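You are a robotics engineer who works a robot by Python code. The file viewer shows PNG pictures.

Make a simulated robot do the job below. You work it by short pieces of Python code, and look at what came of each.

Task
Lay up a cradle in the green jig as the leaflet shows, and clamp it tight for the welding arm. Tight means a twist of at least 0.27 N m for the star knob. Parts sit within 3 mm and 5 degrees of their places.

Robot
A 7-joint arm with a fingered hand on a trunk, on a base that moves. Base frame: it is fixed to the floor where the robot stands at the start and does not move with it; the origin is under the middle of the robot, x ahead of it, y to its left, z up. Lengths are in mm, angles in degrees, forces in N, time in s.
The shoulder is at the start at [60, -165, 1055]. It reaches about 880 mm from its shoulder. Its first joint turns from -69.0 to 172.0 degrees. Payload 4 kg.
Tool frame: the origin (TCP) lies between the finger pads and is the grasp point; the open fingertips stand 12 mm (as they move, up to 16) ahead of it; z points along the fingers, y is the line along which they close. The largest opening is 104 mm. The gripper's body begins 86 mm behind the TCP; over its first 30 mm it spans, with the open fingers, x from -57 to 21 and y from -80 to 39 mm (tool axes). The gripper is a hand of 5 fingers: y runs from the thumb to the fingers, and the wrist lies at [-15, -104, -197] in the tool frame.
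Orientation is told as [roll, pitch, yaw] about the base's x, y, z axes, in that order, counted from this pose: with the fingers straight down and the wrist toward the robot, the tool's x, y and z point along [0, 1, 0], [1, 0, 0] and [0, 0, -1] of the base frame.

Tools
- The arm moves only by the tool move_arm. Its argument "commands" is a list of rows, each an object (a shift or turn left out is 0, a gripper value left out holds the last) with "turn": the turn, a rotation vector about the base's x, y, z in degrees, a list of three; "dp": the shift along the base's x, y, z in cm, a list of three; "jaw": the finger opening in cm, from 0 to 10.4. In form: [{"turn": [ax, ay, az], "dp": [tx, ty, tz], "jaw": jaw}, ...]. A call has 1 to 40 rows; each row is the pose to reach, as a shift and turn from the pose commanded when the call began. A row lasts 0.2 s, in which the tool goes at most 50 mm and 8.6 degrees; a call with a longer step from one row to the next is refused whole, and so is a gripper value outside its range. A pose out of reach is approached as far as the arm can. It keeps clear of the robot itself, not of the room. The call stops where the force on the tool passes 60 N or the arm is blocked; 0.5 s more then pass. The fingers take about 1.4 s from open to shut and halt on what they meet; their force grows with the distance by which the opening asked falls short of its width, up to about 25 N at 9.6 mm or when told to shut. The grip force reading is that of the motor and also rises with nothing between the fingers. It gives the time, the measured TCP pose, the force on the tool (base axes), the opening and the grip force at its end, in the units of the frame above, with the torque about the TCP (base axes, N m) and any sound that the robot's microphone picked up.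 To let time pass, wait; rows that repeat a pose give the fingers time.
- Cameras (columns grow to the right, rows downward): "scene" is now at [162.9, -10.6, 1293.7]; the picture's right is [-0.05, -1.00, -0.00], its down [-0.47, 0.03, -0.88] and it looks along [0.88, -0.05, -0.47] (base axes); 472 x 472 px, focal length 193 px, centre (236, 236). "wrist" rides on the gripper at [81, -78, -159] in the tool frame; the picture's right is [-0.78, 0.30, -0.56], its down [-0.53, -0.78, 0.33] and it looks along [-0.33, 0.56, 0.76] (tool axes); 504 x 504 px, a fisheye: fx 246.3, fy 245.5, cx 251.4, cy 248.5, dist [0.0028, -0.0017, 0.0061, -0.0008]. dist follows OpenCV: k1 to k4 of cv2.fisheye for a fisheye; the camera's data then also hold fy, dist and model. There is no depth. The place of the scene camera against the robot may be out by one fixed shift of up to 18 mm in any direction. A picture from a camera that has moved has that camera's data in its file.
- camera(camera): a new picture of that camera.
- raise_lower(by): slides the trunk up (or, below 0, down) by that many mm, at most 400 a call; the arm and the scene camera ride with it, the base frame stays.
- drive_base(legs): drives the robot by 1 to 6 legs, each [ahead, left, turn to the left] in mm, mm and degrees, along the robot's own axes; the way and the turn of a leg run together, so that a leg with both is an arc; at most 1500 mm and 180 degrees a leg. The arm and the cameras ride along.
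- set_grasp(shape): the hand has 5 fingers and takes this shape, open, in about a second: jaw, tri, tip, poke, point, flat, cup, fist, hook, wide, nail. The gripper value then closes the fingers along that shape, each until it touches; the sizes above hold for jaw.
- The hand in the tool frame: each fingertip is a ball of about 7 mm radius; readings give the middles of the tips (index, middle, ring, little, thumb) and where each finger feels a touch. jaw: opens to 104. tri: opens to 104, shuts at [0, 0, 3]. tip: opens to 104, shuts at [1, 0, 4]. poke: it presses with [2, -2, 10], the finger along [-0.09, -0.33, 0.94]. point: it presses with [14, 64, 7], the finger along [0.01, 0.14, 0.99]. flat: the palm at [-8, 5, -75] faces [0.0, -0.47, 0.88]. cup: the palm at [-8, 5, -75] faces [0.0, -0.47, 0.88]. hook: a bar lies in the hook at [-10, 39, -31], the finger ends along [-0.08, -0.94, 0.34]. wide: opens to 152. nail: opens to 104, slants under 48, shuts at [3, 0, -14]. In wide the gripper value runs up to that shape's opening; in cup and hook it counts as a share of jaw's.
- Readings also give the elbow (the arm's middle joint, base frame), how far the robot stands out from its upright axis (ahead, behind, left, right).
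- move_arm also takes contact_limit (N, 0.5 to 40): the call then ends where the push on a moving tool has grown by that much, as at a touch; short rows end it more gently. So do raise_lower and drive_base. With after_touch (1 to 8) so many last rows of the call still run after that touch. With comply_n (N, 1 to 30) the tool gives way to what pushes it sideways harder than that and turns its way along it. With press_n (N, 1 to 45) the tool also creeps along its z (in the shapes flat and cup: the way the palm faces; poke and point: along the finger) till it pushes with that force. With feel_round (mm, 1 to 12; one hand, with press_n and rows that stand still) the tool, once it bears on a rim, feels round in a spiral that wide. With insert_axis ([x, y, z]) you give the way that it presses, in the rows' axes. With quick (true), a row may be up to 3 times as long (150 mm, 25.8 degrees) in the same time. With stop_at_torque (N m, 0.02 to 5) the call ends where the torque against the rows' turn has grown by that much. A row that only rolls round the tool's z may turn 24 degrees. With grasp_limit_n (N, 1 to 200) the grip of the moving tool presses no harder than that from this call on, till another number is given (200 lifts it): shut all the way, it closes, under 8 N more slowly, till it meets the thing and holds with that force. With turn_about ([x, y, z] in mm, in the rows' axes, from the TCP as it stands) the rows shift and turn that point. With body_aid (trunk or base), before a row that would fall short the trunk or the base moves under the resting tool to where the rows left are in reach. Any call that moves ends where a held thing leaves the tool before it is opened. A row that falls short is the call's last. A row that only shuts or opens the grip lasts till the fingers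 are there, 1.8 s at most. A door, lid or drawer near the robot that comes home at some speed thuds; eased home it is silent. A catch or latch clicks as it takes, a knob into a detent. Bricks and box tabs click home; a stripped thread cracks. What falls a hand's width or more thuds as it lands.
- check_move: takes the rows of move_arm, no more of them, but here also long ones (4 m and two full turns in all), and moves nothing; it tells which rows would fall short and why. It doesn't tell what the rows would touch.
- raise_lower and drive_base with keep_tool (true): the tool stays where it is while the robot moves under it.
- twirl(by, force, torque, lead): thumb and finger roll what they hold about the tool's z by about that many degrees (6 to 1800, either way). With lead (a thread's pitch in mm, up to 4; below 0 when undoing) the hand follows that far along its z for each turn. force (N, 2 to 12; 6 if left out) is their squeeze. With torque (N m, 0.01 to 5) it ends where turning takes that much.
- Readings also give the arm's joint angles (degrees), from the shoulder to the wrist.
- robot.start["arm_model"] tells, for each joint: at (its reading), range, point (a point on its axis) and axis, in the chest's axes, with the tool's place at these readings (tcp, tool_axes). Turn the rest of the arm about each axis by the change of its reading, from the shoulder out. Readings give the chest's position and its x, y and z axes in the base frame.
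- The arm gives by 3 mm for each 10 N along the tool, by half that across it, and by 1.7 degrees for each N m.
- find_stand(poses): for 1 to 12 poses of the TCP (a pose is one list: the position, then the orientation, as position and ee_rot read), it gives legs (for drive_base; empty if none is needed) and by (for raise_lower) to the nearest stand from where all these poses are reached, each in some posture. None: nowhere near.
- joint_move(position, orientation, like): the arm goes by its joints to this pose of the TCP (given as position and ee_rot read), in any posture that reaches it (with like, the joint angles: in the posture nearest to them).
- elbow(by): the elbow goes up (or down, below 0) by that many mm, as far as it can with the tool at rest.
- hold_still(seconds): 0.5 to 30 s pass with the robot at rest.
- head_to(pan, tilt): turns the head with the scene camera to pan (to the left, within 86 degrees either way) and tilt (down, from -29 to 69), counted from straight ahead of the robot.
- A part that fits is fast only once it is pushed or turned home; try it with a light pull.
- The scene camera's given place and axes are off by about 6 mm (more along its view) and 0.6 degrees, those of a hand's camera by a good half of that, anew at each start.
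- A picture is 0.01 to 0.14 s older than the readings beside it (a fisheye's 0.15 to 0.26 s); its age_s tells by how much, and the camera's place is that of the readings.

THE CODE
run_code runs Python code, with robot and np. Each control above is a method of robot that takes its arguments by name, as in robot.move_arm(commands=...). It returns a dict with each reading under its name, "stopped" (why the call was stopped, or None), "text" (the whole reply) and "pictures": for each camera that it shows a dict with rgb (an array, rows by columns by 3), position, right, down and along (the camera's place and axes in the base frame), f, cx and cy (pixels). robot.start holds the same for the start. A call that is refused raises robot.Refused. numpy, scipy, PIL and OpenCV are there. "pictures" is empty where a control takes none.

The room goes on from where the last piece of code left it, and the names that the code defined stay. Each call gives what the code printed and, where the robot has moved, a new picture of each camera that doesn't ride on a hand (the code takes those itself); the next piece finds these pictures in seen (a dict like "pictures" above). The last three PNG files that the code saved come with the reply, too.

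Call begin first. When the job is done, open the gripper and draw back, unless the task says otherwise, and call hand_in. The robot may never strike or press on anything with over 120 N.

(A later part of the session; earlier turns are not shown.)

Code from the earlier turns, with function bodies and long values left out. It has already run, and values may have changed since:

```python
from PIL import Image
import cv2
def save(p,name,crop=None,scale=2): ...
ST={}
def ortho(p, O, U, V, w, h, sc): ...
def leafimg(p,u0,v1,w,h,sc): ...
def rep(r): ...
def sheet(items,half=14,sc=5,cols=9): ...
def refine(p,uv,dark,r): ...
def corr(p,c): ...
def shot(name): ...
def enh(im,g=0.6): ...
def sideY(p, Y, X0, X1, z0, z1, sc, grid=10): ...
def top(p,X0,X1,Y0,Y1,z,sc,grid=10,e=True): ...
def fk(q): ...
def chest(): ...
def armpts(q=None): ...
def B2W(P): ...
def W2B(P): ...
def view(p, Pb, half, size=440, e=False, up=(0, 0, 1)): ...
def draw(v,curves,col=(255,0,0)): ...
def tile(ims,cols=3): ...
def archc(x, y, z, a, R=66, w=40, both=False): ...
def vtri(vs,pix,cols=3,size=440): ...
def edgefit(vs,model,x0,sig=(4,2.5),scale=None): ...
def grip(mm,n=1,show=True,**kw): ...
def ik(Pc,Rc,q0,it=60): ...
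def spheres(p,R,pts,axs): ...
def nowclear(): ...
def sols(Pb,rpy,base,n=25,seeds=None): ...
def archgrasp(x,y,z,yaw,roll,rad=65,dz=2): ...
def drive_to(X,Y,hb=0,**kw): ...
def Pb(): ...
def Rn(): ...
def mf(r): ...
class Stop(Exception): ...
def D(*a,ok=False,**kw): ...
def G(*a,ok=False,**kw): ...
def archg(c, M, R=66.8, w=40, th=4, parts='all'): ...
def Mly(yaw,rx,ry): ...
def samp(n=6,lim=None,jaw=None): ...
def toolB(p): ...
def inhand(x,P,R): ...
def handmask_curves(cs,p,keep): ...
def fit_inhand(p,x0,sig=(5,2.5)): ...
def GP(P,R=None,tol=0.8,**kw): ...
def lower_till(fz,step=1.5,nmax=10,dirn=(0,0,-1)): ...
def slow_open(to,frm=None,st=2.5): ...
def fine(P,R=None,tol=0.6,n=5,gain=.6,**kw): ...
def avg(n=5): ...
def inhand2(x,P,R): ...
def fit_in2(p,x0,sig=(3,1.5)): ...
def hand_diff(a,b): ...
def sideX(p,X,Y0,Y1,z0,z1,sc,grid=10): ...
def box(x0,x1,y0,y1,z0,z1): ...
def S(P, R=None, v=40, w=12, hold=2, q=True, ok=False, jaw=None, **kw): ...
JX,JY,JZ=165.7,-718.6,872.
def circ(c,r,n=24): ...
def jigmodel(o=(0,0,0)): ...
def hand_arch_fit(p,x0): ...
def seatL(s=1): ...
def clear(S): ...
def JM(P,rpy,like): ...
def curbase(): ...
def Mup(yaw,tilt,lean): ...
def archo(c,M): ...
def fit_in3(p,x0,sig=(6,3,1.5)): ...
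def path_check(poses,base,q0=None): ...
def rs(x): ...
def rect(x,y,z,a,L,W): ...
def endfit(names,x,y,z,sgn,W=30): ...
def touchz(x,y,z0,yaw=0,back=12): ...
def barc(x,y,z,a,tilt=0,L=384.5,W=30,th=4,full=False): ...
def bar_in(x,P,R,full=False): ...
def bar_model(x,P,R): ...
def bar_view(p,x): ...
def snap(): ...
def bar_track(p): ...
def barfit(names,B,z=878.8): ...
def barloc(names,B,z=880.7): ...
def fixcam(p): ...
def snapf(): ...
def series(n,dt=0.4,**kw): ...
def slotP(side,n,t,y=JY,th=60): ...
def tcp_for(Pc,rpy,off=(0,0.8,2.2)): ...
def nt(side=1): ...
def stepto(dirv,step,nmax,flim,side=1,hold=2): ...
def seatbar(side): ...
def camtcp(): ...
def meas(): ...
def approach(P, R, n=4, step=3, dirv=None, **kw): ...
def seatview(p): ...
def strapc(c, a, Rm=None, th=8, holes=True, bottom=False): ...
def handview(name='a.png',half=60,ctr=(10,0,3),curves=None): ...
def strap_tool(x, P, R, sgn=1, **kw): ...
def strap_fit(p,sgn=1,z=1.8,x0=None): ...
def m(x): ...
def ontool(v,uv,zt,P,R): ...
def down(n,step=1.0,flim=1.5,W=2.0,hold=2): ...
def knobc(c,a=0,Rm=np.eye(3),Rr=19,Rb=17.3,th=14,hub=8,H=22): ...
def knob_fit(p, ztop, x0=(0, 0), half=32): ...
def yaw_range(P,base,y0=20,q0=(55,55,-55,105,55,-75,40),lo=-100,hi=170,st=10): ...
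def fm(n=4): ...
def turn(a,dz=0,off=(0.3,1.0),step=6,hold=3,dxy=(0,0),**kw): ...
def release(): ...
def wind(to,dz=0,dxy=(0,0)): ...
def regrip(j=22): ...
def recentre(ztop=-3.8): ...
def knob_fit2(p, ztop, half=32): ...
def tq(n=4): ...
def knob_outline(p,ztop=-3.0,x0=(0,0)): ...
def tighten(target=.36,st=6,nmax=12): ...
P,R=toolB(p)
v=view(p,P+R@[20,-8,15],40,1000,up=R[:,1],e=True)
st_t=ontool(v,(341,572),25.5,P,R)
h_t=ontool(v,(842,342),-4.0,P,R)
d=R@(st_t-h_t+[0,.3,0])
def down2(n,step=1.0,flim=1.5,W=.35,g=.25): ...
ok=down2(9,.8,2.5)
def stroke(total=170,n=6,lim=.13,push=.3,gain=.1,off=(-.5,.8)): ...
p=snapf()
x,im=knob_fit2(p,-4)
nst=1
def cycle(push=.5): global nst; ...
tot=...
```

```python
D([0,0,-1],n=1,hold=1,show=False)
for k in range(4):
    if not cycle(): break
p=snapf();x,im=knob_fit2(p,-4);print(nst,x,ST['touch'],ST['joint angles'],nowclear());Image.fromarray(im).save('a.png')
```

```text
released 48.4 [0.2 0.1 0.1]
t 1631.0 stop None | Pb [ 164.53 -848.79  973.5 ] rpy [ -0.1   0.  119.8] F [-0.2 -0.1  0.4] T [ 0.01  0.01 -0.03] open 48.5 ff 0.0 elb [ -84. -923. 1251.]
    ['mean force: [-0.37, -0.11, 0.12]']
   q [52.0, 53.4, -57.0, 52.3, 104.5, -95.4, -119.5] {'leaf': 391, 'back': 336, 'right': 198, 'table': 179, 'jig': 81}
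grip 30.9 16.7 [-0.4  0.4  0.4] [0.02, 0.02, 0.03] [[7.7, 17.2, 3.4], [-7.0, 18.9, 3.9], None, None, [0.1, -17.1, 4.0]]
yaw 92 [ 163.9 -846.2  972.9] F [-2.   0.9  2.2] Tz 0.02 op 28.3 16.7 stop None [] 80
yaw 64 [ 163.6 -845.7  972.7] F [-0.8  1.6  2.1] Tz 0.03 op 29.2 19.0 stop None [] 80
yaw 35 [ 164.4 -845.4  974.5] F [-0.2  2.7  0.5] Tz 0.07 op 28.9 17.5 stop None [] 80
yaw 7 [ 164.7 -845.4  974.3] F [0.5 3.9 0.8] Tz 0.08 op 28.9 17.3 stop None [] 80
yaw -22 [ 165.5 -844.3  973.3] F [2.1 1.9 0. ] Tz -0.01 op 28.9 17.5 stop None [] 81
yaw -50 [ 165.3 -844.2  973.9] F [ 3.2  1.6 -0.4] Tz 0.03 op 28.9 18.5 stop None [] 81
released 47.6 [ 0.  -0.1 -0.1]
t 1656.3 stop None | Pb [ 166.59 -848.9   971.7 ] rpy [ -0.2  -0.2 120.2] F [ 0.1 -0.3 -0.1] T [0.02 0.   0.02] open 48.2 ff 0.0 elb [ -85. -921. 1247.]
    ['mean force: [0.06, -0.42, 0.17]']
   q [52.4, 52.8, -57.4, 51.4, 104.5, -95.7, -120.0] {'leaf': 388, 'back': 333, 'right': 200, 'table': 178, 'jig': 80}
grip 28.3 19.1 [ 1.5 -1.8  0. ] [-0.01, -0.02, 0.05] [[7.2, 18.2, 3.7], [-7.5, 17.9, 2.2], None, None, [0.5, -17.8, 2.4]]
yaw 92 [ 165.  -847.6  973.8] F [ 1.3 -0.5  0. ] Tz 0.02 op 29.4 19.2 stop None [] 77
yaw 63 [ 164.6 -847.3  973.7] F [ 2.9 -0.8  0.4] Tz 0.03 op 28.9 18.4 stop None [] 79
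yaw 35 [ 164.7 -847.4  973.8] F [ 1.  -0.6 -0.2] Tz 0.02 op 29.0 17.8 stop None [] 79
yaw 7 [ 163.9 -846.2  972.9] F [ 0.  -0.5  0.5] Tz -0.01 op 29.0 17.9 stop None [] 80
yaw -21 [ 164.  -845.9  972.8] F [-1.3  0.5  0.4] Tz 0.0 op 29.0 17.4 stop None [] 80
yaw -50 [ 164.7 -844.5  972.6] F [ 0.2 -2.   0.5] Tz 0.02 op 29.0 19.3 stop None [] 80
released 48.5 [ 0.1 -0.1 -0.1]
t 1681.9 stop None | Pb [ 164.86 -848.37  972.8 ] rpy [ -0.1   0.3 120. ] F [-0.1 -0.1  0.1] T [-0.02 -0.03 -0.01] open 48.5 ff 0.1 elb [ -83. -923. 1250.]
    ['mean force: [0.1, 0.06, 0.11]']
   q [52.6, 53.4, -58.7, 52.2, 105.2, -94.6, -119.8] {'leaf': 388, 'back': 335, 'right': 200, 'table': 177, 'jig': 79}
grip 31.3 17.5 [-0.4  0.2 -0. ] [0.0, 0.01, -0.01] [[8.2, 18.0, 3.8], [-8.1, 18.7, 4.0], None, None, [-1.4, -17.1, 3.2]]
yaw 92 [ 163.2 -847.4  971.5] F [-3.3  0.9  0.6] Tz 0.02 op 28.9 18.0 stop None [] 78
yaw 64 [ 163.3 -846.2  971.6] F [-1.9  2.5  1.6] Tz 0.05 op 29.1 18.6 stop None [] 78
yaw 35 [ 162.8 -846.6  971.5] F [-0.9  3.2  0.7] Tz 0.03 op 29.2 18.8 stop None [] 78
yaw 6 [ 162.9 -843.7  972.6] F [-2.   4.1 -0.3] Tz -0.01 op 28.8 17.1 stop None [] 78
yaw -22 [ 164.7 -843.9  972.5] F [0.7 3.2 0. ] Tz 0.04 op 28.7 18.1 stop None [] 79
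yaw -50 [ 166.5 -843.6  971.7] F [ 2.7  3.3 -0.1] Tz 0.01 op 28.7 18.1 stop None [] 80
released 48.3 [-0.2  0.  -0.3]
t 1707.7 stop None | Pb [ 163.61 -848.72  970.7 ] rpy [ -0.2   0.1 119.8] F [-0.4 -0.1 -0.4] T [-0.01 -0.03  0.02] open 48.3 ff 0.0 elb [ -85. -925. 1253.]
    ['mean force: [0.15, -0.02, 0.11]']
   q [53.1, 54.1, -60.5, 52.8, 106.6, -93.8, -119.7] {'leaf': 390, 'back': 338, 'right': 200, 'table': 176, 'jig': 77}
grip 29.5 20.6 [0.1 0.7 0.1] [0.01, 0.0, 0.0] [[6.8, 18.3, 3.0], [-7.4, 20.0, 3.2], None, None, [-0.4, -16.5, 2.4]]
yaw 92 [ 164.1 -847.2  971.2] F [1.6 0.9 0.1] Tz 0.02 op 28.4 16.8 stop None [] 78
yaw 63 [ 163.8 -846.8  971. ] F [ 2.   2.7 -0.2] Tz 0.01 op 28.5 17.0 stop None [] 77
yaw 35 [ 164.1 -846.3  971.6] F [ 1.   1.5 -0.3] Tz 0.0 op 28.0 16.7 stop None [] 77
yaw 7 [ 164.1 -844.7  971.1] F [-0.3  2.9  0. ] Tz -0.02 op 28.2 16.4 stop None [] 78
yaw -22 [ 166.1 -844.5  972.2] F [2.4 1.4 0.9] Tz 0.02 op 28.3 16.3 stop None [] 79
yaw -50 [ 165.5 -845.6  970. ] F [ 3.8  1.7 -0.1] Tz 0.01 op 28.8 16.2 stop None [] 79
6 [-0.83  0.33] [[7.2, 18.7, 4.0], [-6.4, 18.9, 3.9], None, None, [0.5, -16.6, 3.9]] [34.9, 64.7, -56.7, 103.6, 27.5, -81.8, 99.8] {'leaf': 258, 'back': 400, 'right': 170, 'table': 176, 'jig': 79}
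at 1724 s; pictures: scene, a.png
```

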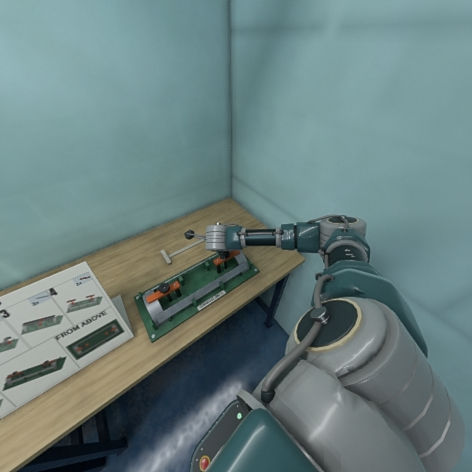

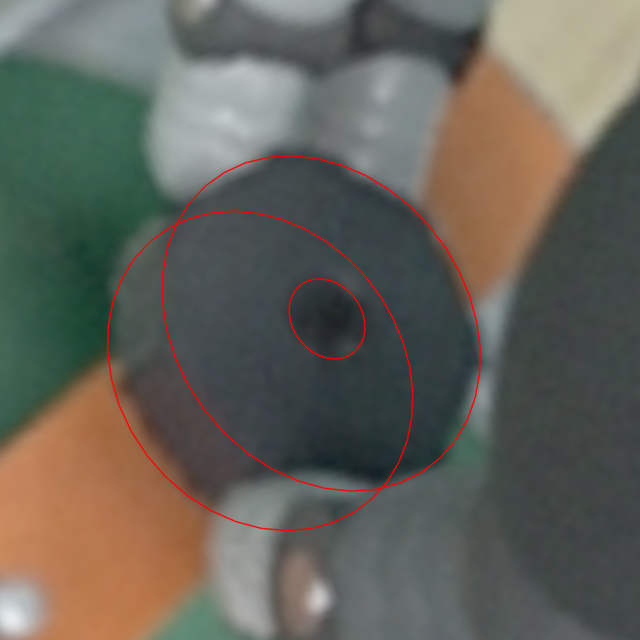

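```python
for k in range(4):
    if not cycle(): break
T,F=tq(5);print(T.round(3))
p=snapf();x,im=knob_fit2(p,-4);print(nst,x,ST['touch'],ST['joint angles'],nowclear());Image.fromarray(im).save('a.png')
```

```text
released 47.3 [-0.4  0.1  0.2]
t 1733.4 stop None | Pb [ 164.31 -847.78  971.3 ] rpy [ -0.1   0.1 119.7] F [-0.3 -0.2 -0.5] T [ 0.04 -0.02 -0.01] open 47.3 ff 0.0 elb [ -84. -925. 1259.]
    ['mean force: [-0.02, -0.06, -0.06]']
   q [55.4, 54.3, -64.6, 52.3, 109.0, -93.1, -119.9] {'leaf': 389, 'back': 335, 'right': 200, 'table': 176, 'jig': 77}
grip 29.5 18.9 [-0.6 -1.9 -0.2] [-0.02, -0.04, -0.02] [[5.9, 17.5, 2.6], [-7.2, 19.5, 3.5], None, None, [0.1, -17.7, 2.9]]
yaw 92 [ 161.4 -847.5  970.8] F [-2.9  0.6  0.1] Tz 0.04 op 28.4 16.9 stop None [] 77
yaw 63 [ 161.6 -846.   971.3] F [-1.7  2.6 -0. ] Tz 0.04 op 28.2 16.2 stop None [] 77
yaw 35 [ 163.4 -844.8  971.7] F [-0.7  3.4 -0. ] Tz 0.05 op 28.6 16.7 stop None [] 78
yaw 7 [ 163.6 -844.   970.3] F [0.4 4.7 0.3] Tz 0.01 op 28.6 16.9 stop None [] 77
yaw -22 [ 165.6 -842.8  970.7] F [ 4.8  4.  -0. ] Tz 0.03 op 28.9 18.3 stop None [] 78
yaw -50 [ 166.1 -842.9  970.2] F [ 6.3  3.  -0.5] Tz 0.05 op 28.7 18.2 stop None [] 79
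released 47.2 [ 0.1 -0.  -0.1]
t 1759.0 stop None | Pb [ 160.38 -848.67  968.6 ] rpy [ -0.2   0.3 119.8] F [ 0.5 -0.4  0. ] T [ 0.   -0.03  0.01] open 47.3 ff 0.0 elb [ -87. -928. 1256.]
    ['mean force: [-0.13, 0.06, -0.03]']
   q [53.3, 54.7, -62.0, 53.4, 107.7, -93.0, -119.8] {'leaf': 392, 'back': 340, 'right': 198, 'table': 174, 'jig': 75}
grip 30.5 16.6 [-0.7 -0.3  0.3] [0.01, 0.0, 0.03] [[7.1, 17.1, 4.5], [-9.4, 18.6, 4.2], None, None, [0.7, -17.0, 2.8]]
yaw 92 [ 161.6 -848.2  970.9] F [-2.4  1.5 -0.1] Tz 0.06 op 28.9 17.1 stop None [] 77
yaw 63 [ 162.6 -846.6  970.8] F [-1.2  3.2 -0.2] Tz 0.04 op 28.7 17.0 stop None [] 76
yaw 35 [ 163.1 -844.   971.9] F [-2.2  4.2  0.1] Tz 0.08 op 28.5 17.5 stop None [] 77
yaw 7 [ 164.1 -842.2  971.7] F [ 2.6  4.4 -0.3] Tz 0.07 op 28.5 16.9 stop None [] 77
yaw -22 [ 165.3 -842.9  970.1] F [ 5.5  2.7 -0.2] Tz 0.06 op 28.7 17.3 stop None [] 78
yaw -50 [ 165.6 -843.2  969.9] F [ 7.   1.9 -0.1] Tz 0.08 op 28.7 17.8 stop None [] 78
released 47.0 [ 0.1 -0.2  0. ]
t 1786.1 stop None | Pb [ 162.5  -849.95  968.7 ] rpy [  0.1   0.2 119.7] F [ 0.7 -0.7  1.3] T [ 0.02 -0.05  0.  ] open 46.8 ff 0.2 elb [ -82. -927. 1262.]
    ['mean force: [0.39, -0.05, 0.01]']
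   q [55.4, 54.8, -66.1, 52.4, 109.9, -92.0, -120.3] {'leaf': 391, 'back': 338, 'right': 199, 'table': 173, 'jig': 75}
grip 27.4 18.2 [ 0.3 -0.4  0.2] [0.03, 0.03, 0.07] [[6.8, 16.6, 4.1], [-7.5, 18.8, 4.0], None, None, [0.6, -18.0, 3.2]]
yaw 91 [ 162.2 -848.2  968.7] F [-1.3  2.5 -0.1] Tz 0.01 op 28.1 16.3 stop None [] 76
yaw 63 [ 161.2 -847.4  969.7] F [ 0.   3.1 -1. ] Tz 0.06 op 28.3 16.5 stop None [] 76
yaw 35 [ 162.1 -844.5  970.5] F [-1.7  3.9  0.1] Tz 0.04 op 28.3 16.6 stop None [] 77
yaw 6 [ 162.4 -843.1  969.1] F [2.5 4.6 0.1] Tz 0.05 op 28.1 15.3 stop None [] 77
yaw -22 [ 165.5 -842.6  969.8] F [5.6 5.1 0.1] Tz 0.19 op 28.6 17.5 stop None [] 78
[ 0.01 -0.04  0.18]
9 [-1.72  1.48] [[7.0, 17.6, 4.5], [-6.4, 20.1, 4.0], None, None, [-1.0, -17.3, 3.0]] [37.0, 74.0, -64.0, 105.9, 30.3, -56.7, 80.5] {'leaf': 285, 'back': 446, 'right': 146, 'table': 175, 'jig': 78}
at 1804 s; pictures: scene, a.png
```

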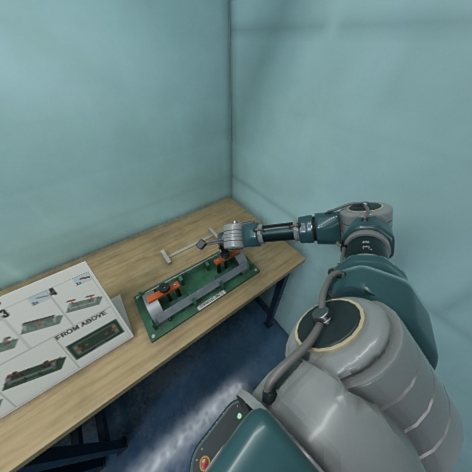

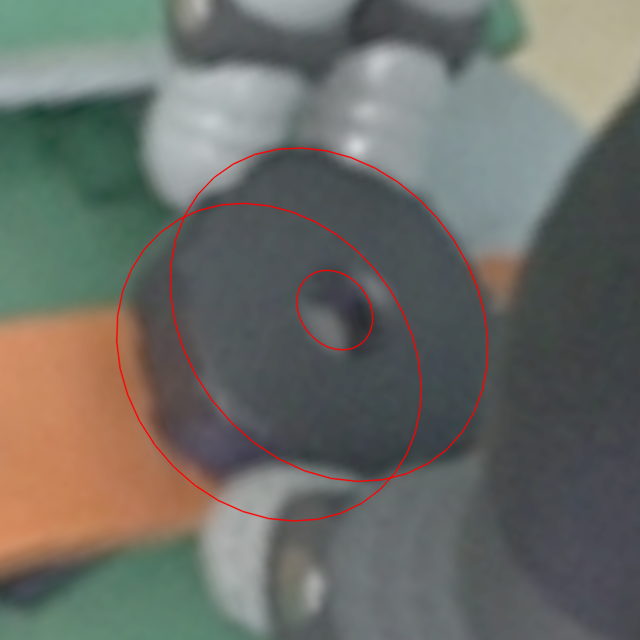

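```python
release()
tgt=np.array([165.3,-846.8,970]);d=tgt-Pb()
wind(95,dz=d[2],dxy=d[:2])
p=snapf();v,P,R=knob_outline(p)
x,im=knob_fit2(p,-3.3);print(x,Pb())
Image.fromarray(np.hstack([im,draw(v,knobc(P+R@[.3,.5,-3.3],Rb=18)[:3],(0,255,0))])).save('a.png')
```

```text
released 47.5 [0.  0.3 0.4]
t 1812.8 stop None | Pb [ 161.85 -850.38  972.3 ] rpy [-0.1 -0.1 94.7] F [-0.5 -0.  -0.3] T [0.   0.   0.01] open 47.7 ff 0.0 elb [-122. -959. 1268.]
    ['mean force: [-0.26, 0.04, 0.13]']
   q [49.1, 62.8, -62.7, 63.0, 116.8, -76.0, -99.8] {'leaf': 404, 'back': 378, 'right': 179, 'table': 177, 'jig': 79}
[-2.48  4.17] [ 161.85 -850.38  972.3 ]
at 1813 s; pictures: scene, a.png
```

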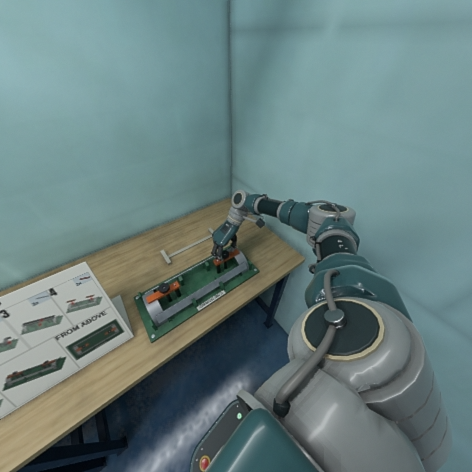

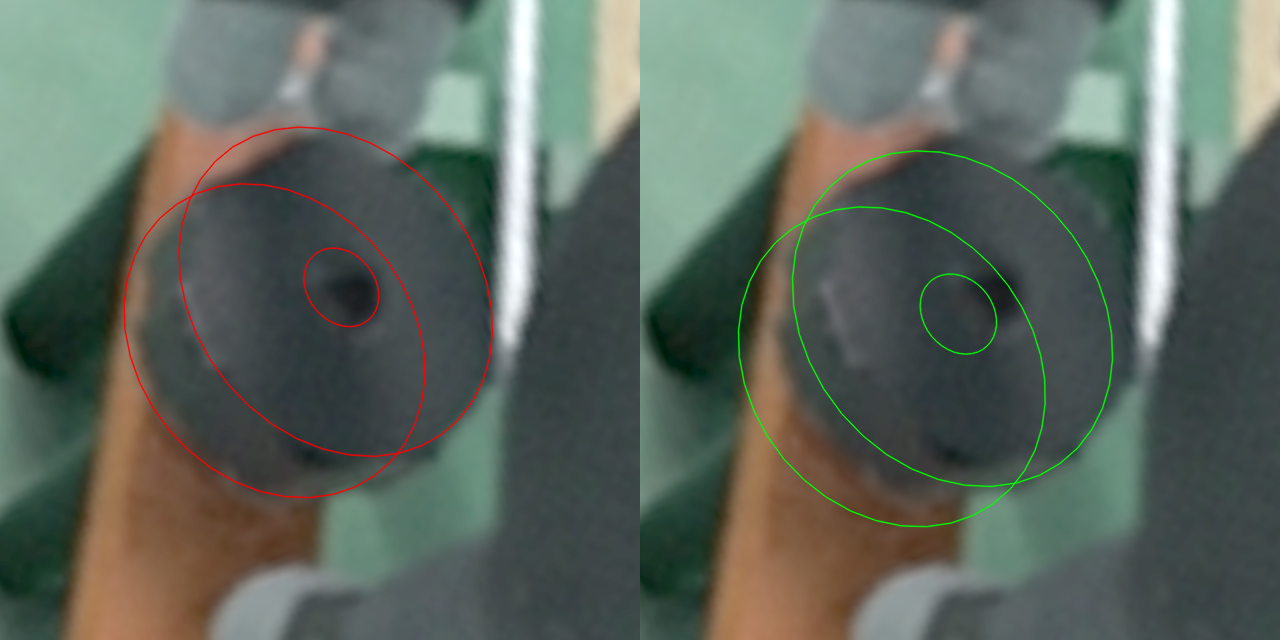

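```python
D(Rn()@np.array([-3.4,2.7,1.5]),n=2,hold=3,show=False)
p=snapf();v,P,R=knob_outline(p);print(Pb())
Image.fromarray(draw(v,knobc(P+R@[.3,.5,-3.3],Rb=18)[:3],(0,255,0))).save('a.png')
```

```text
[ 165.07 -847.7   970.6 ]
at 1814 s; pictures: scene, a.png
```

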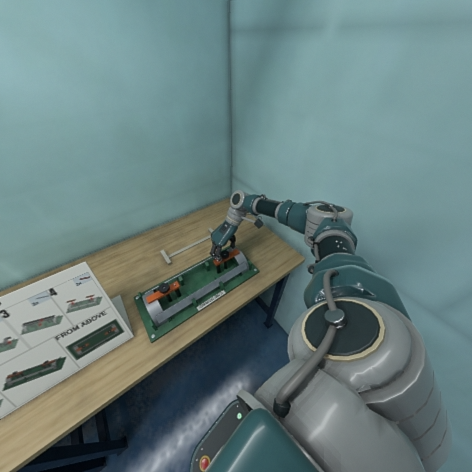

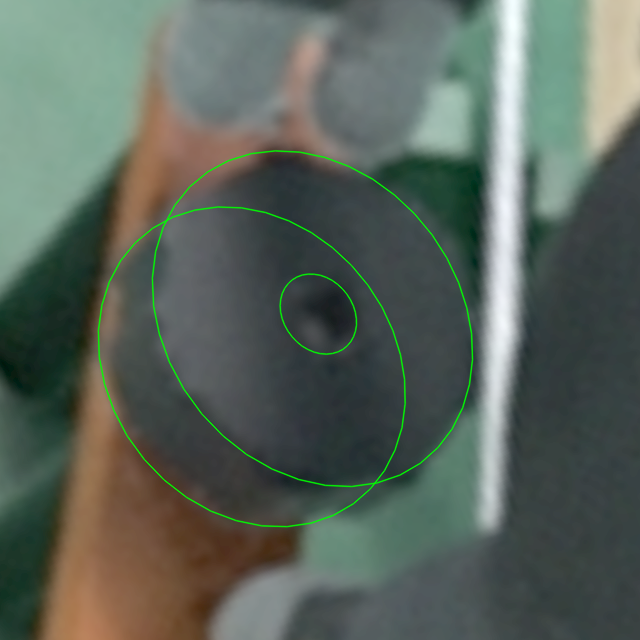

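```python
T0,F0=tq(6);print('zero',T0.round(3))
regrip(22);r=grip(15,3,show=False);print(r['opening'],r['finger_force'],mf(r).round(1),r['touch'])
IMS=[cv2.resize(knob_outline(snapf())[0]['rgb'],(400,400))]
print(tighten(target=.36,nmax=14))
Image.fromarray(tile(IMS[::-1][:12][::-1],4)).save('a.png')
```

```text
zero [ 0.   -0.01 -0.02]
grip 28.1 17.3 [ 0.5 -0.1  0.3] [0.01, 0.03, 0.01] [[7.9, 17.5, 4.3], [-7.8, 17.9, 4.9], None, None, [-0.7, -18.0, 3.4]]
27.1 24.9 [ 0.8 -0.1  0.5] [[7.8, 18.5, 4.0], [-8.5, 17.6, 3.6], None, None, [-0.5, -17.8, 2.9]]
yaw 89 [ 164.4 -846.7  969.7] F [-0.6  2.9  2.3] Tz 0.13 op 26.7 25.0 stop None [] 75
      Tz avg 0.187 [-0.1  3.1  2.5] [[8.0, 17.0, 4.0], [-8.0, 18.0, 4.0], [-2.0, -17.0, 3.0]]
yaw 83 [ 164.6 -846.6  969.9] F [0.8 2.9 1.2] Tz 0.18 op 26.1 24.9 stop None [] 76
      Tz avg 0.202 [0.5 2.9 0.6] [[7.0, 18.0, 4.0], [-8.0, 18.0, 4.0], [-1.0, -18.0, 3.0]]
yaw 77 [ 164.9 -846.6  969.7] F [-0.3  3.2  2.3] Tz 0.22 op 26.0 25.2 stop None [] 76
      Tz avg 0.237 [-0.8  3.3  3. ] [[7.0, 18.0, 5.0], [-7.0, 18.0, 4.0], [0.0, -19.0, 2.0]]
yaw 71 [ 164.7 -846.5  969.6] F [-0.3  2.9  2. ] Tz 0.24 op 26.0 25.3 stop None [] 76
      Tz avg 0.234 [-0.2  3.3  2.3] [[7.0, 18.0, 4.0], [-7.0, 17.0, 4.0], [-0.0, -19.0, 3.0]]
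yaw 66 [ 164.4 -846.4  969.6] F [-0.3  3.3  2.1] Tz 0.27 op 26.1 25.1 stop None [] 76
      Tz avg 0.307 [-1.2  3.9  2. ] [[8.0, 18.0, 4.0], [-9.0, 18.0, 4.0], [0.0, -18.0, 2.0]]
yaw 60 [ 165.  -846.6  969.6] F [-2.1  3.8  2.2] Tz 0.34 op 26.6 25.3 stop None [] 75
      Tz avg 0.302 [-2.7  3.3  2.8] [[6.0, 18.0, 4.0], [-10.0, 18.0, 5.0], [-1.0, -18.0, 2.0]]
yaw 53 [ 165.3 -846.8  969.7] F [-2.5  2.9  0.8] Tz 0.24 op 26.5 24.7 stop None [] 76
      Tz avg 0.249 [-1.9  3.1 -0. ] [[6.0, 18.0, 5.0], [-8.0, 19.0, 3.0], [-2.0, -18.0, 3.0]]
yaw 48 [ 165.2 -846.3  969.8] F [-2.   2.5  1. ] Tz 0.35 op 25.6 24.8 stop None [] 76
      Tz avg 0.344 [-0.7  2.9  0.3] [[7.0, 18.0, 4.0], [-8.0, 19.0, 3.0], [-1.0, -18.0, 3.0]]
yaw 41 [ 165.4 -846.7  969.7] F [-0.   2.8 -0.1] Tz 0.34 op 25.8 25.2 stop None [] 76
      Tz avg 0.369 [-0.1  2.1 -0.6] [[7.0, 18.0, 4.0], [-7.0, 19.0, 4.0], [1.0, -18.0, 4.0]]
True
at 1842 s; pictures: scene, a.png
```

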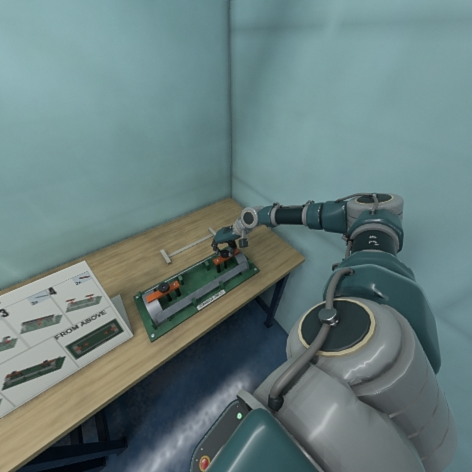

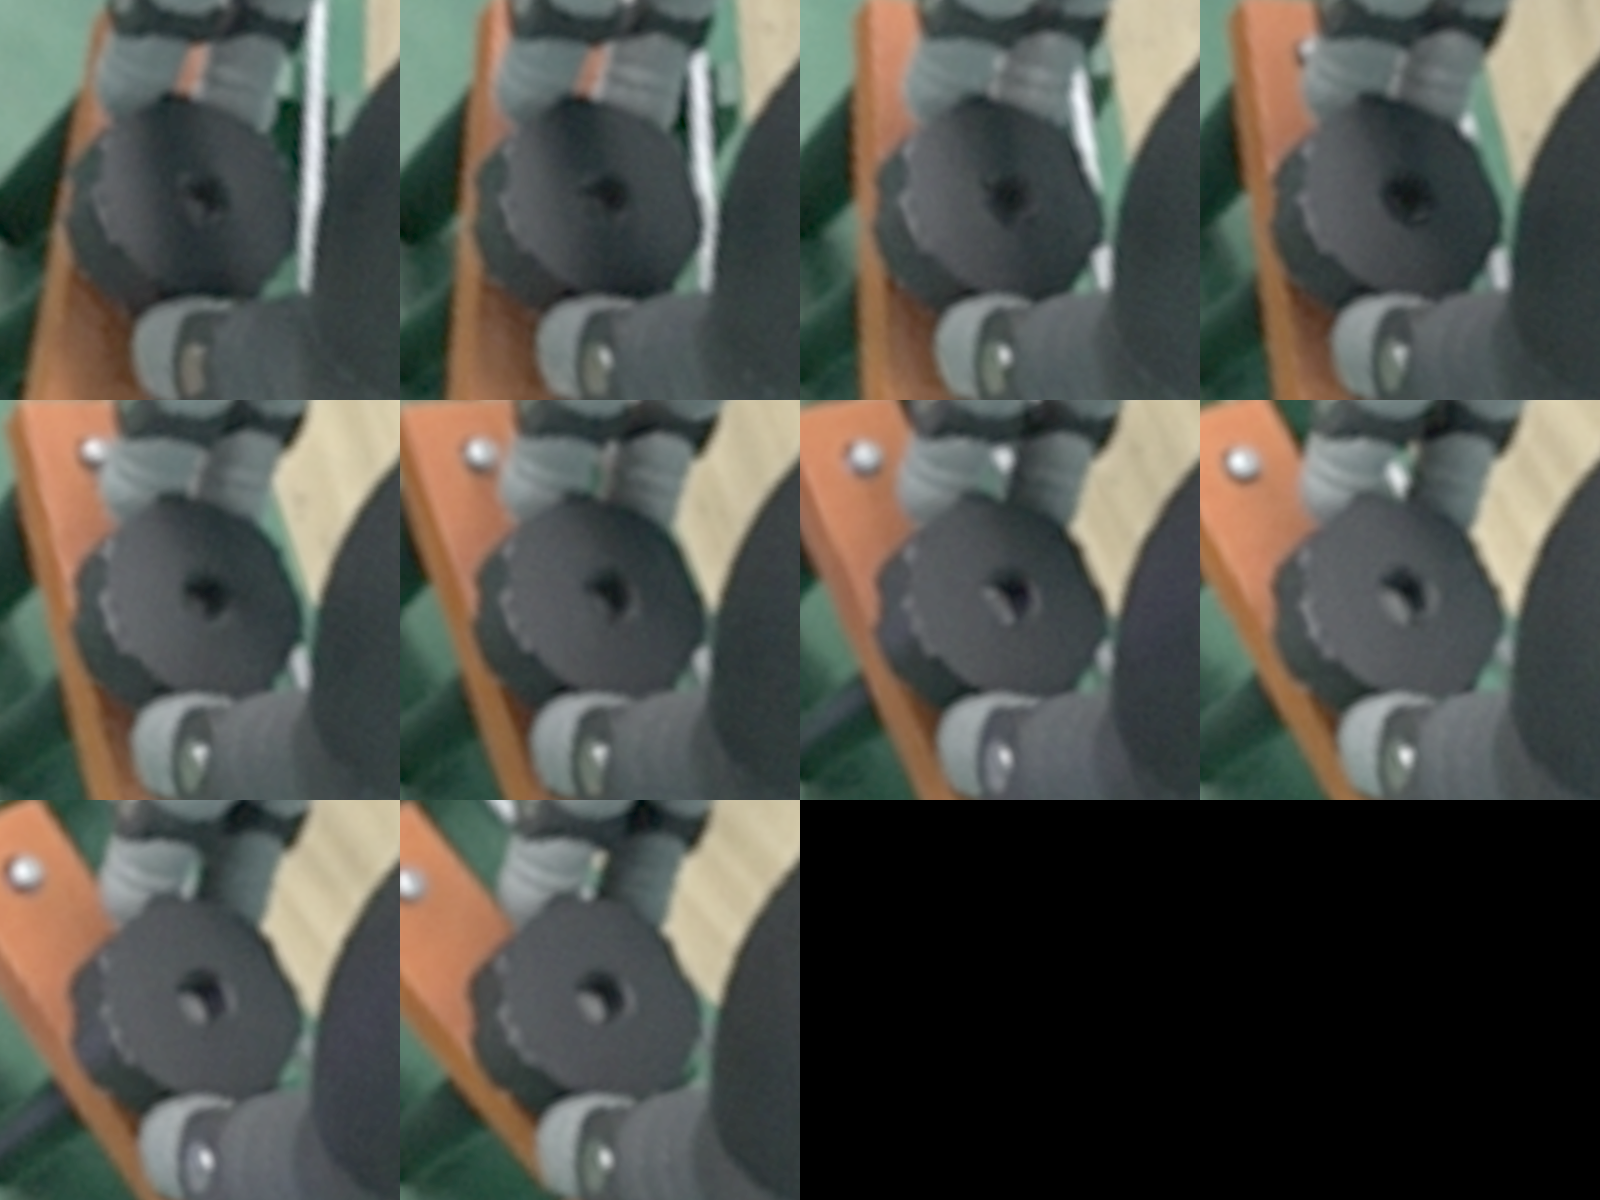

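```python
T0=np.zeros(3)
print(tighten(target=.365,nmax=2))
T,F=tq(6);print('held',T.round(3))
for j in(22,28,34,48): r=grip(j,2,show=False);print(r['opening'],r['finger_force'],r['ft_torque'],mf(r).round(1))
D([0,0,35],n=4,hold=1)
S([235,-950,1010],[0,-5,0],v=60,w=25)
pR=shot('fR')
S([235,-780,1030],[0,-5,0],v=90,hold=1,q=False)
S([235,-630,1010],[0,-5,0],v=90)
pL=shot('fL')
Mb=seatbar(1)+seatbar(-1)+jigmodel((0,0,1.5))+strapc([JX,JY+128.8,951],90,holes=False)+strapc([JX,JY-128.8,951],-90,holes=False)
vv=[view(q,[JX,JY+s*155,925],95,700,e=True,up=(1,0,0)) for q,s in((pL,1),(pR,-1))]
Image.fromarray(tile([draw(v,Mb,(255,0,0)) for v in vv]+[v['rgb'] for v in vv],2)).save('a.png')
```

```text
yaw 36 [ 165.5 -845.2  970.1] F [ 0.1  2.9 -0.1] Tz 0.46 op 25.9 24.8 stop None [] 76
      Tz avg 0.437 [-0.4  3.4 -0.1] [[6.0, 17.0, 4.0], [-8.0, 19.0, 5.0], [0.0, -18.0, 3.0]]
True
held [0.03 0.   0.45]
28.3 17.6 [0.03, 0.02, 0.32] [0.2 3.1 0. ]
30.7 7.5 [0.04, -0.02, 0.03] [0.2 2.5 0.6]
33.0 0.1 [0.0, 0.03, -0.01] [-0.2  2.   0.1]
47.4 0.1 [0.05, 0.0, -0.01] [0.3 0.2 0.2]
t 1850.9 stop None | Pb [ 163.86 -847.54 1004.2 ] rpy [ 0.3  0.1 35.1] F [-0.4  0.8  0.5] T [0.02 0.   0.01] open 47.4 ff 0.1 elb [ -196. -1011.  1326.]
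t 1855.2 stop None | Pb [ 236.13 -950.47 1010.7 ] rpy [-0.4 -4.7  0. ] F [0.3 0.3 0.5] T [ 0.01 -0.03  0.  ] open 47.4 ff 0.0 elb [ -183. -1006.  1315.]
    ['mean force: [-0.03, -0.06, 0.11]']
    q [46.6, 78.2, -66.9, 82.9, 66.4, -29.7, 24.2] {'leaf': 405, 'back': 382, 'right': 138, 'table': 213, 'jig': 145}
t 1859.2 stop None | Pb [ 232.98 -779.16 1030.1 ] rpy [ 0.1 -4.9 -0.1] F [ 0.1 -0.2 -0.5] T [-0.03 -0.02  0.01] open 47.9 ff 0.0 elb [-144. -976. 1287.]
t 1862.5 stop None | Pb [ 235.58 -630.74 1010.7 ] rpy [-0.1 -5.2 -0.1] F [-0.2  1.1 -0.5] T [-0.02 -0.01 -0.01] open 47.9 ff 0.1 elb [ -75. -901. 1228.]
    ['mean force: [-0.11, -0.21, -0.17]']
    q [51.2, 48.7, -68.5, 102.1, 25.4, -66.3, 67.2] {'leaf': 138, 'back': 382, 'right': 240, 'table': 209, 'jig': 116}
at 1863 s; pictures: scene, a.png
```

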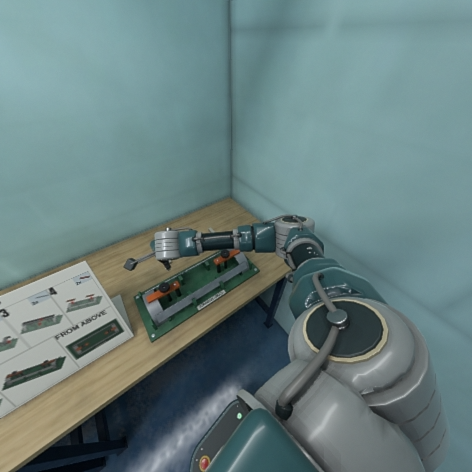

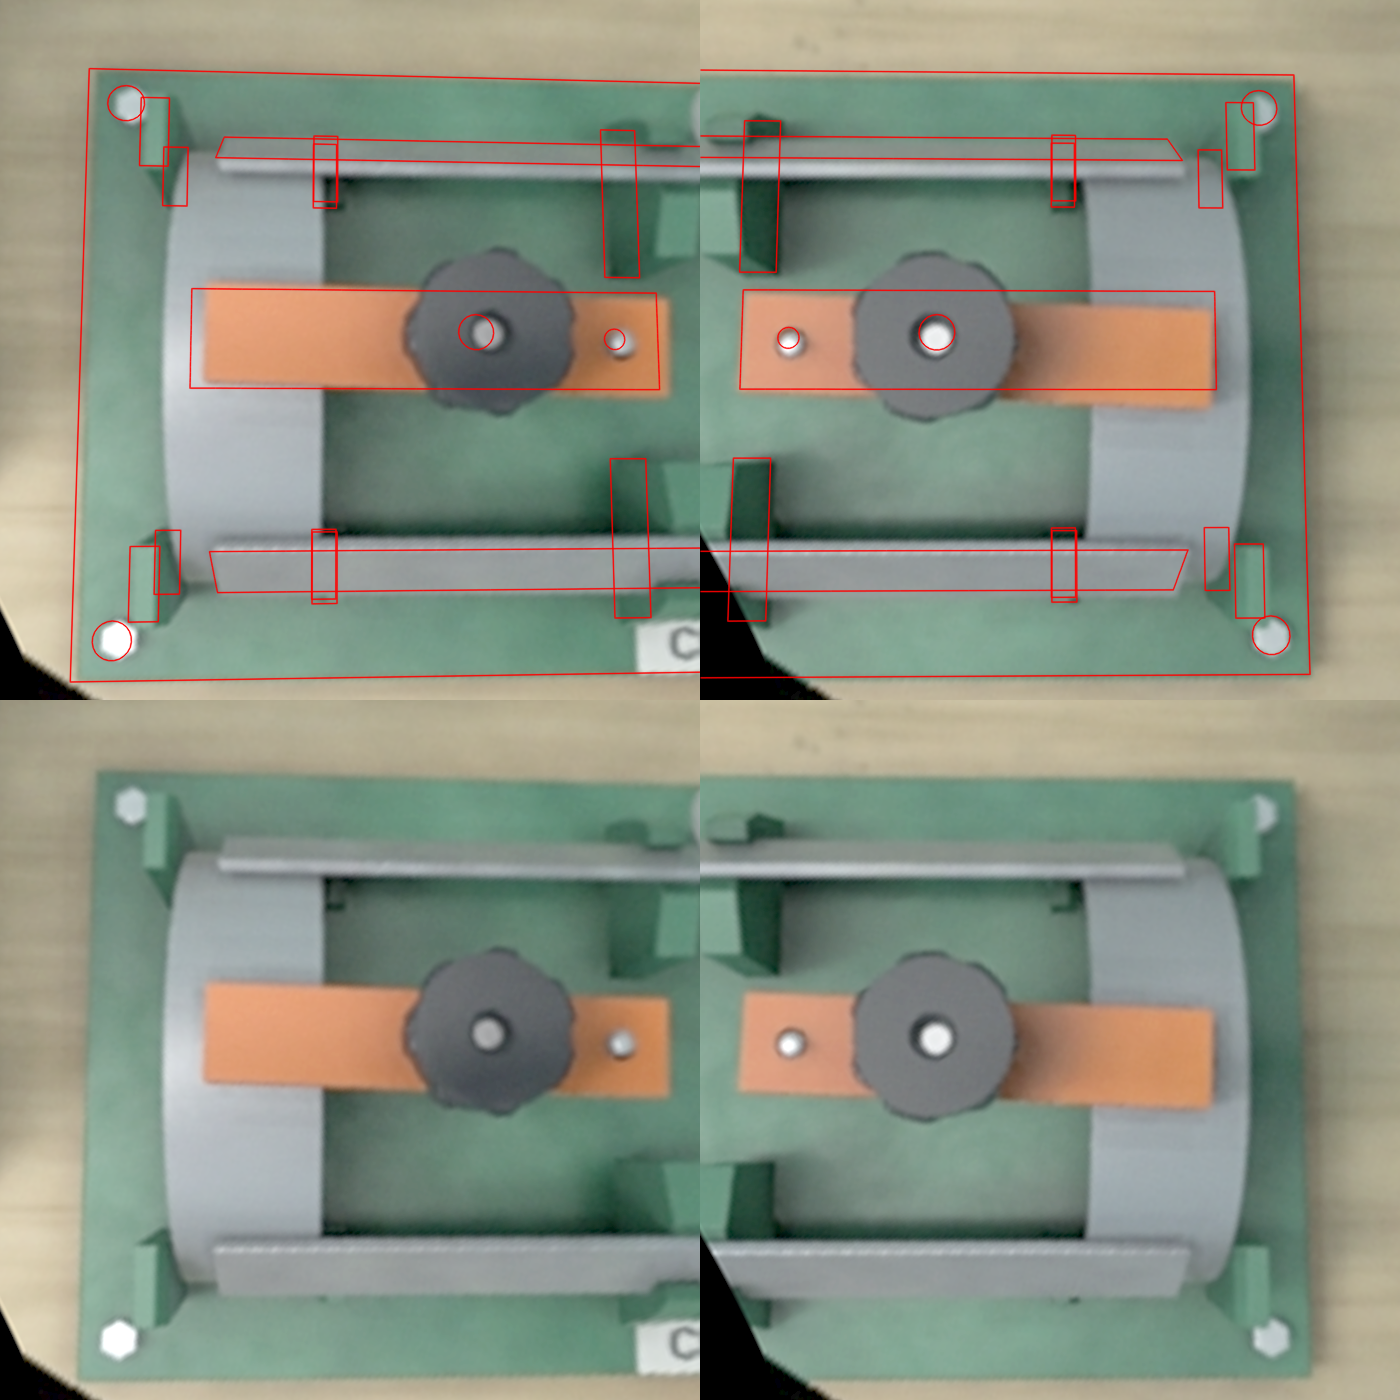

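```python
S([130,-660,1020],[0,-25,0],v=70,w=20,hold=1,q=False)
S([110,-650,985],[0,-55,0],v=60,w=20)
p1=shot('fs1')
S([110,-800,990],[0,-55,0],v=80,hold=1,q=False)
S([110,-950,985],[0,-55,0],v=80)
p2=shot('fs2')
Image.fromarray(np.vstack([view(q,[166,JY+s*150,930],100,1100,e=True)['rgb'][230:850] for q,s in((p1,1),(p2,-1))])).save('a.png')
```

```text
t 1866.6 stop None | Pb [ 129.09 -658.93 1018.  ] rpy [  0.2 -25.1  -0.3] F [ 0.3 -0.2 -0.2] T [-0.02  0.01 -0.04] open 47.9 ff 0.1 elb [-164. -961. 1225.]
t 1869.5 stop None | Pb [ 113.11 -651.33  985.9 ] rpy [ -0.1 -54.8  -0. ] F [ 0.2  0.4 -0.5] T [0.03 0.03 0.02] open 47.9 ff 0.1 elb [-191. -936. 1167.]
    ['mean force: [0.03, -0.17, -0.42]']
    q [18.1, 53.2, -77.8, 111.5, -67.0, -77.9, 116.0] {'leaf': 246, 'back': 566, 'right': 207, 'table': 114, 'jig': 101}
t 1873.4 stop None | Pb [ 109.52 -799.56  989.7 ] rpy [ -0.5 -55.    0.4] F [ 0.1 -0.  -0.8] T [-0.03  0.04  0.02] open 47.9 ff 0.0 elb [-221. -998. 1256.]
t 1876.9 stop None | Pb [ 108.99 -951.44  985.4 ] rpy [  0.4 -55.3  -0.2] F [-0.4  0.1 -0.1] T [ 0.04 -0.    0.  ] open 47.9 ff 0.1 elb [ -233. -1017.  1305.]
    ['mean force: [0.17, -0.13, 0.42]']
    q [11.3, 81.8, -77.9, 92.0, -79.6, -70.9, 166.1] {'leaf': 456, 'back': 570, 'right': 125, 'table': 116, 'jig': 109}
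at 1878 s; pictures: scene, a.png
```

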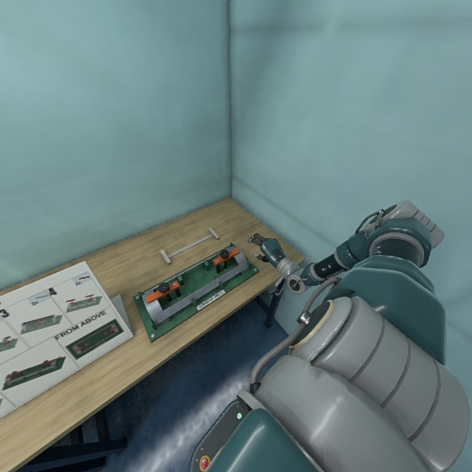

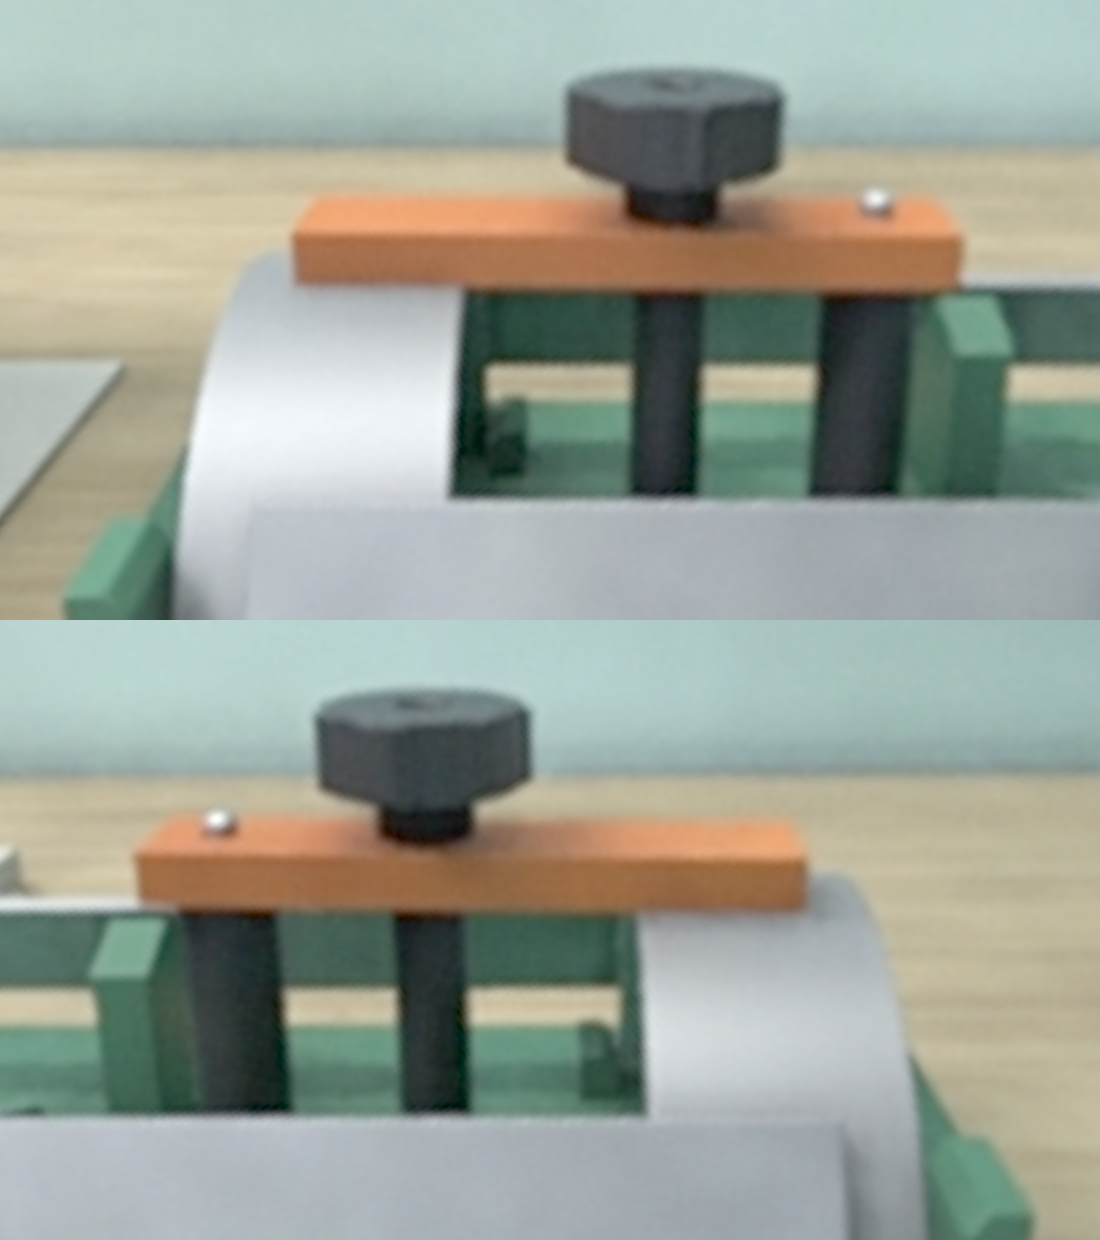

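```python
S([90,-800,1060],[0,-40,0],v=90,w=20,hold=1)
S([100,-600,1100],[0,-35,0],v=90,w=20,jaw=90)
drive_to(-520,-500,8)
p=shot('end');save(p,'a.png')
pl=view(p,[165,-230,940],235,1200,e=True);Image.fromarray(pl['rgb'][300:900]).save('b.png')
print(Pb(),ST['opening'],nowclear())
```

```text
t 1880.8 stop None | Pb [  90.37 -800.29 1059.7 ] rpy [  0.2 -39.9  -0. ] F [ 0.   0.4 -0.2] T [ 0.02  0.   -0.02] open 47.9 ff 0.0 elb [ -239. -1022.  1351.]
    q [16.4, 89.7, -70.7, 130.3, -48.0, -61.4, 126.4] {'leaf': 382, 'back': 578, 'right': 119, 'table': 217, 'jig': 192}
t 1884.9 stop None | Pb [ 100.7  -600.27 1099.3 ] rpy [ -0.4 -35.4   0.2] F [-0.2 -0.4  0.1] T [ 0.02 -0.02  0.03] open 91.2 ff 0.0 elb [-142. -927. 1192.]
    ['mean force: [0.37, 0.16, 0.19]']
    q [32.0, 53.2, -70.2, 138.4, -25.2, -87.0, 84.1] {'leaf': 260, 'back': 563, 'right': 214, 'table': 263, 'jig': 214}
t 1886.9 stop None | Pb [ -35.7  -571.33 1097.8 ] rpy [ -0.1 -35.1   0.2] F [ 0.6 -0.7 -0.4] T [-0.   -0.01 -0.01] open 91.2 ff 0.0 elb [-278. -901. 1190.]
base in bench [-515.2  -502.74    0.  ] 7.800000000000001 chest z 1373.5 {'leaf': 354, 'back': 700, 'right': 242, 'table': 999, 'jig': 308}
[ -35.8 -571.3 1098. ] 91.2 {'leaf': 354, 'back': 699, 'right': 242, 'table': 999, 'jig': 309}
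at 1887 s; pictures: scene, a.png, b.png
```

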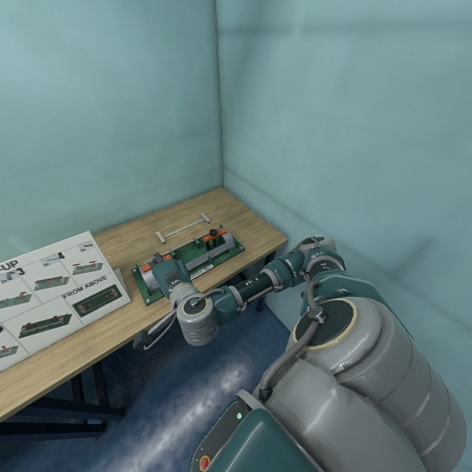

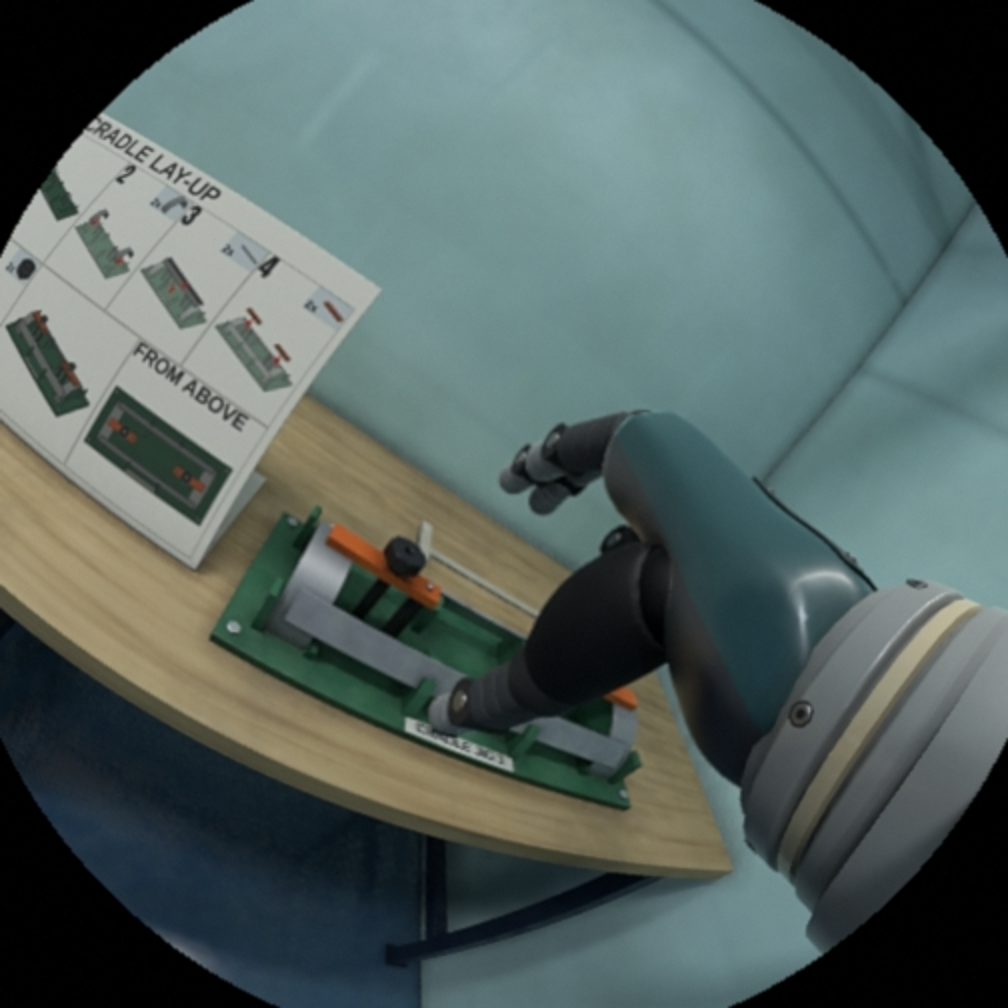

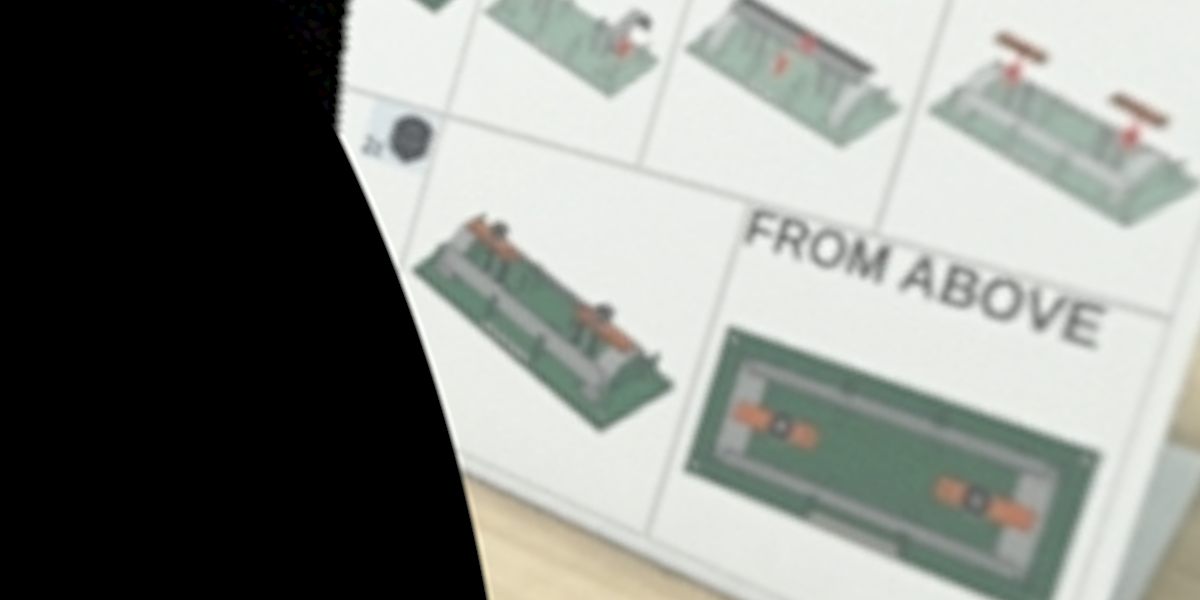

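Request:
hand_in()

```text
Handed in.
```

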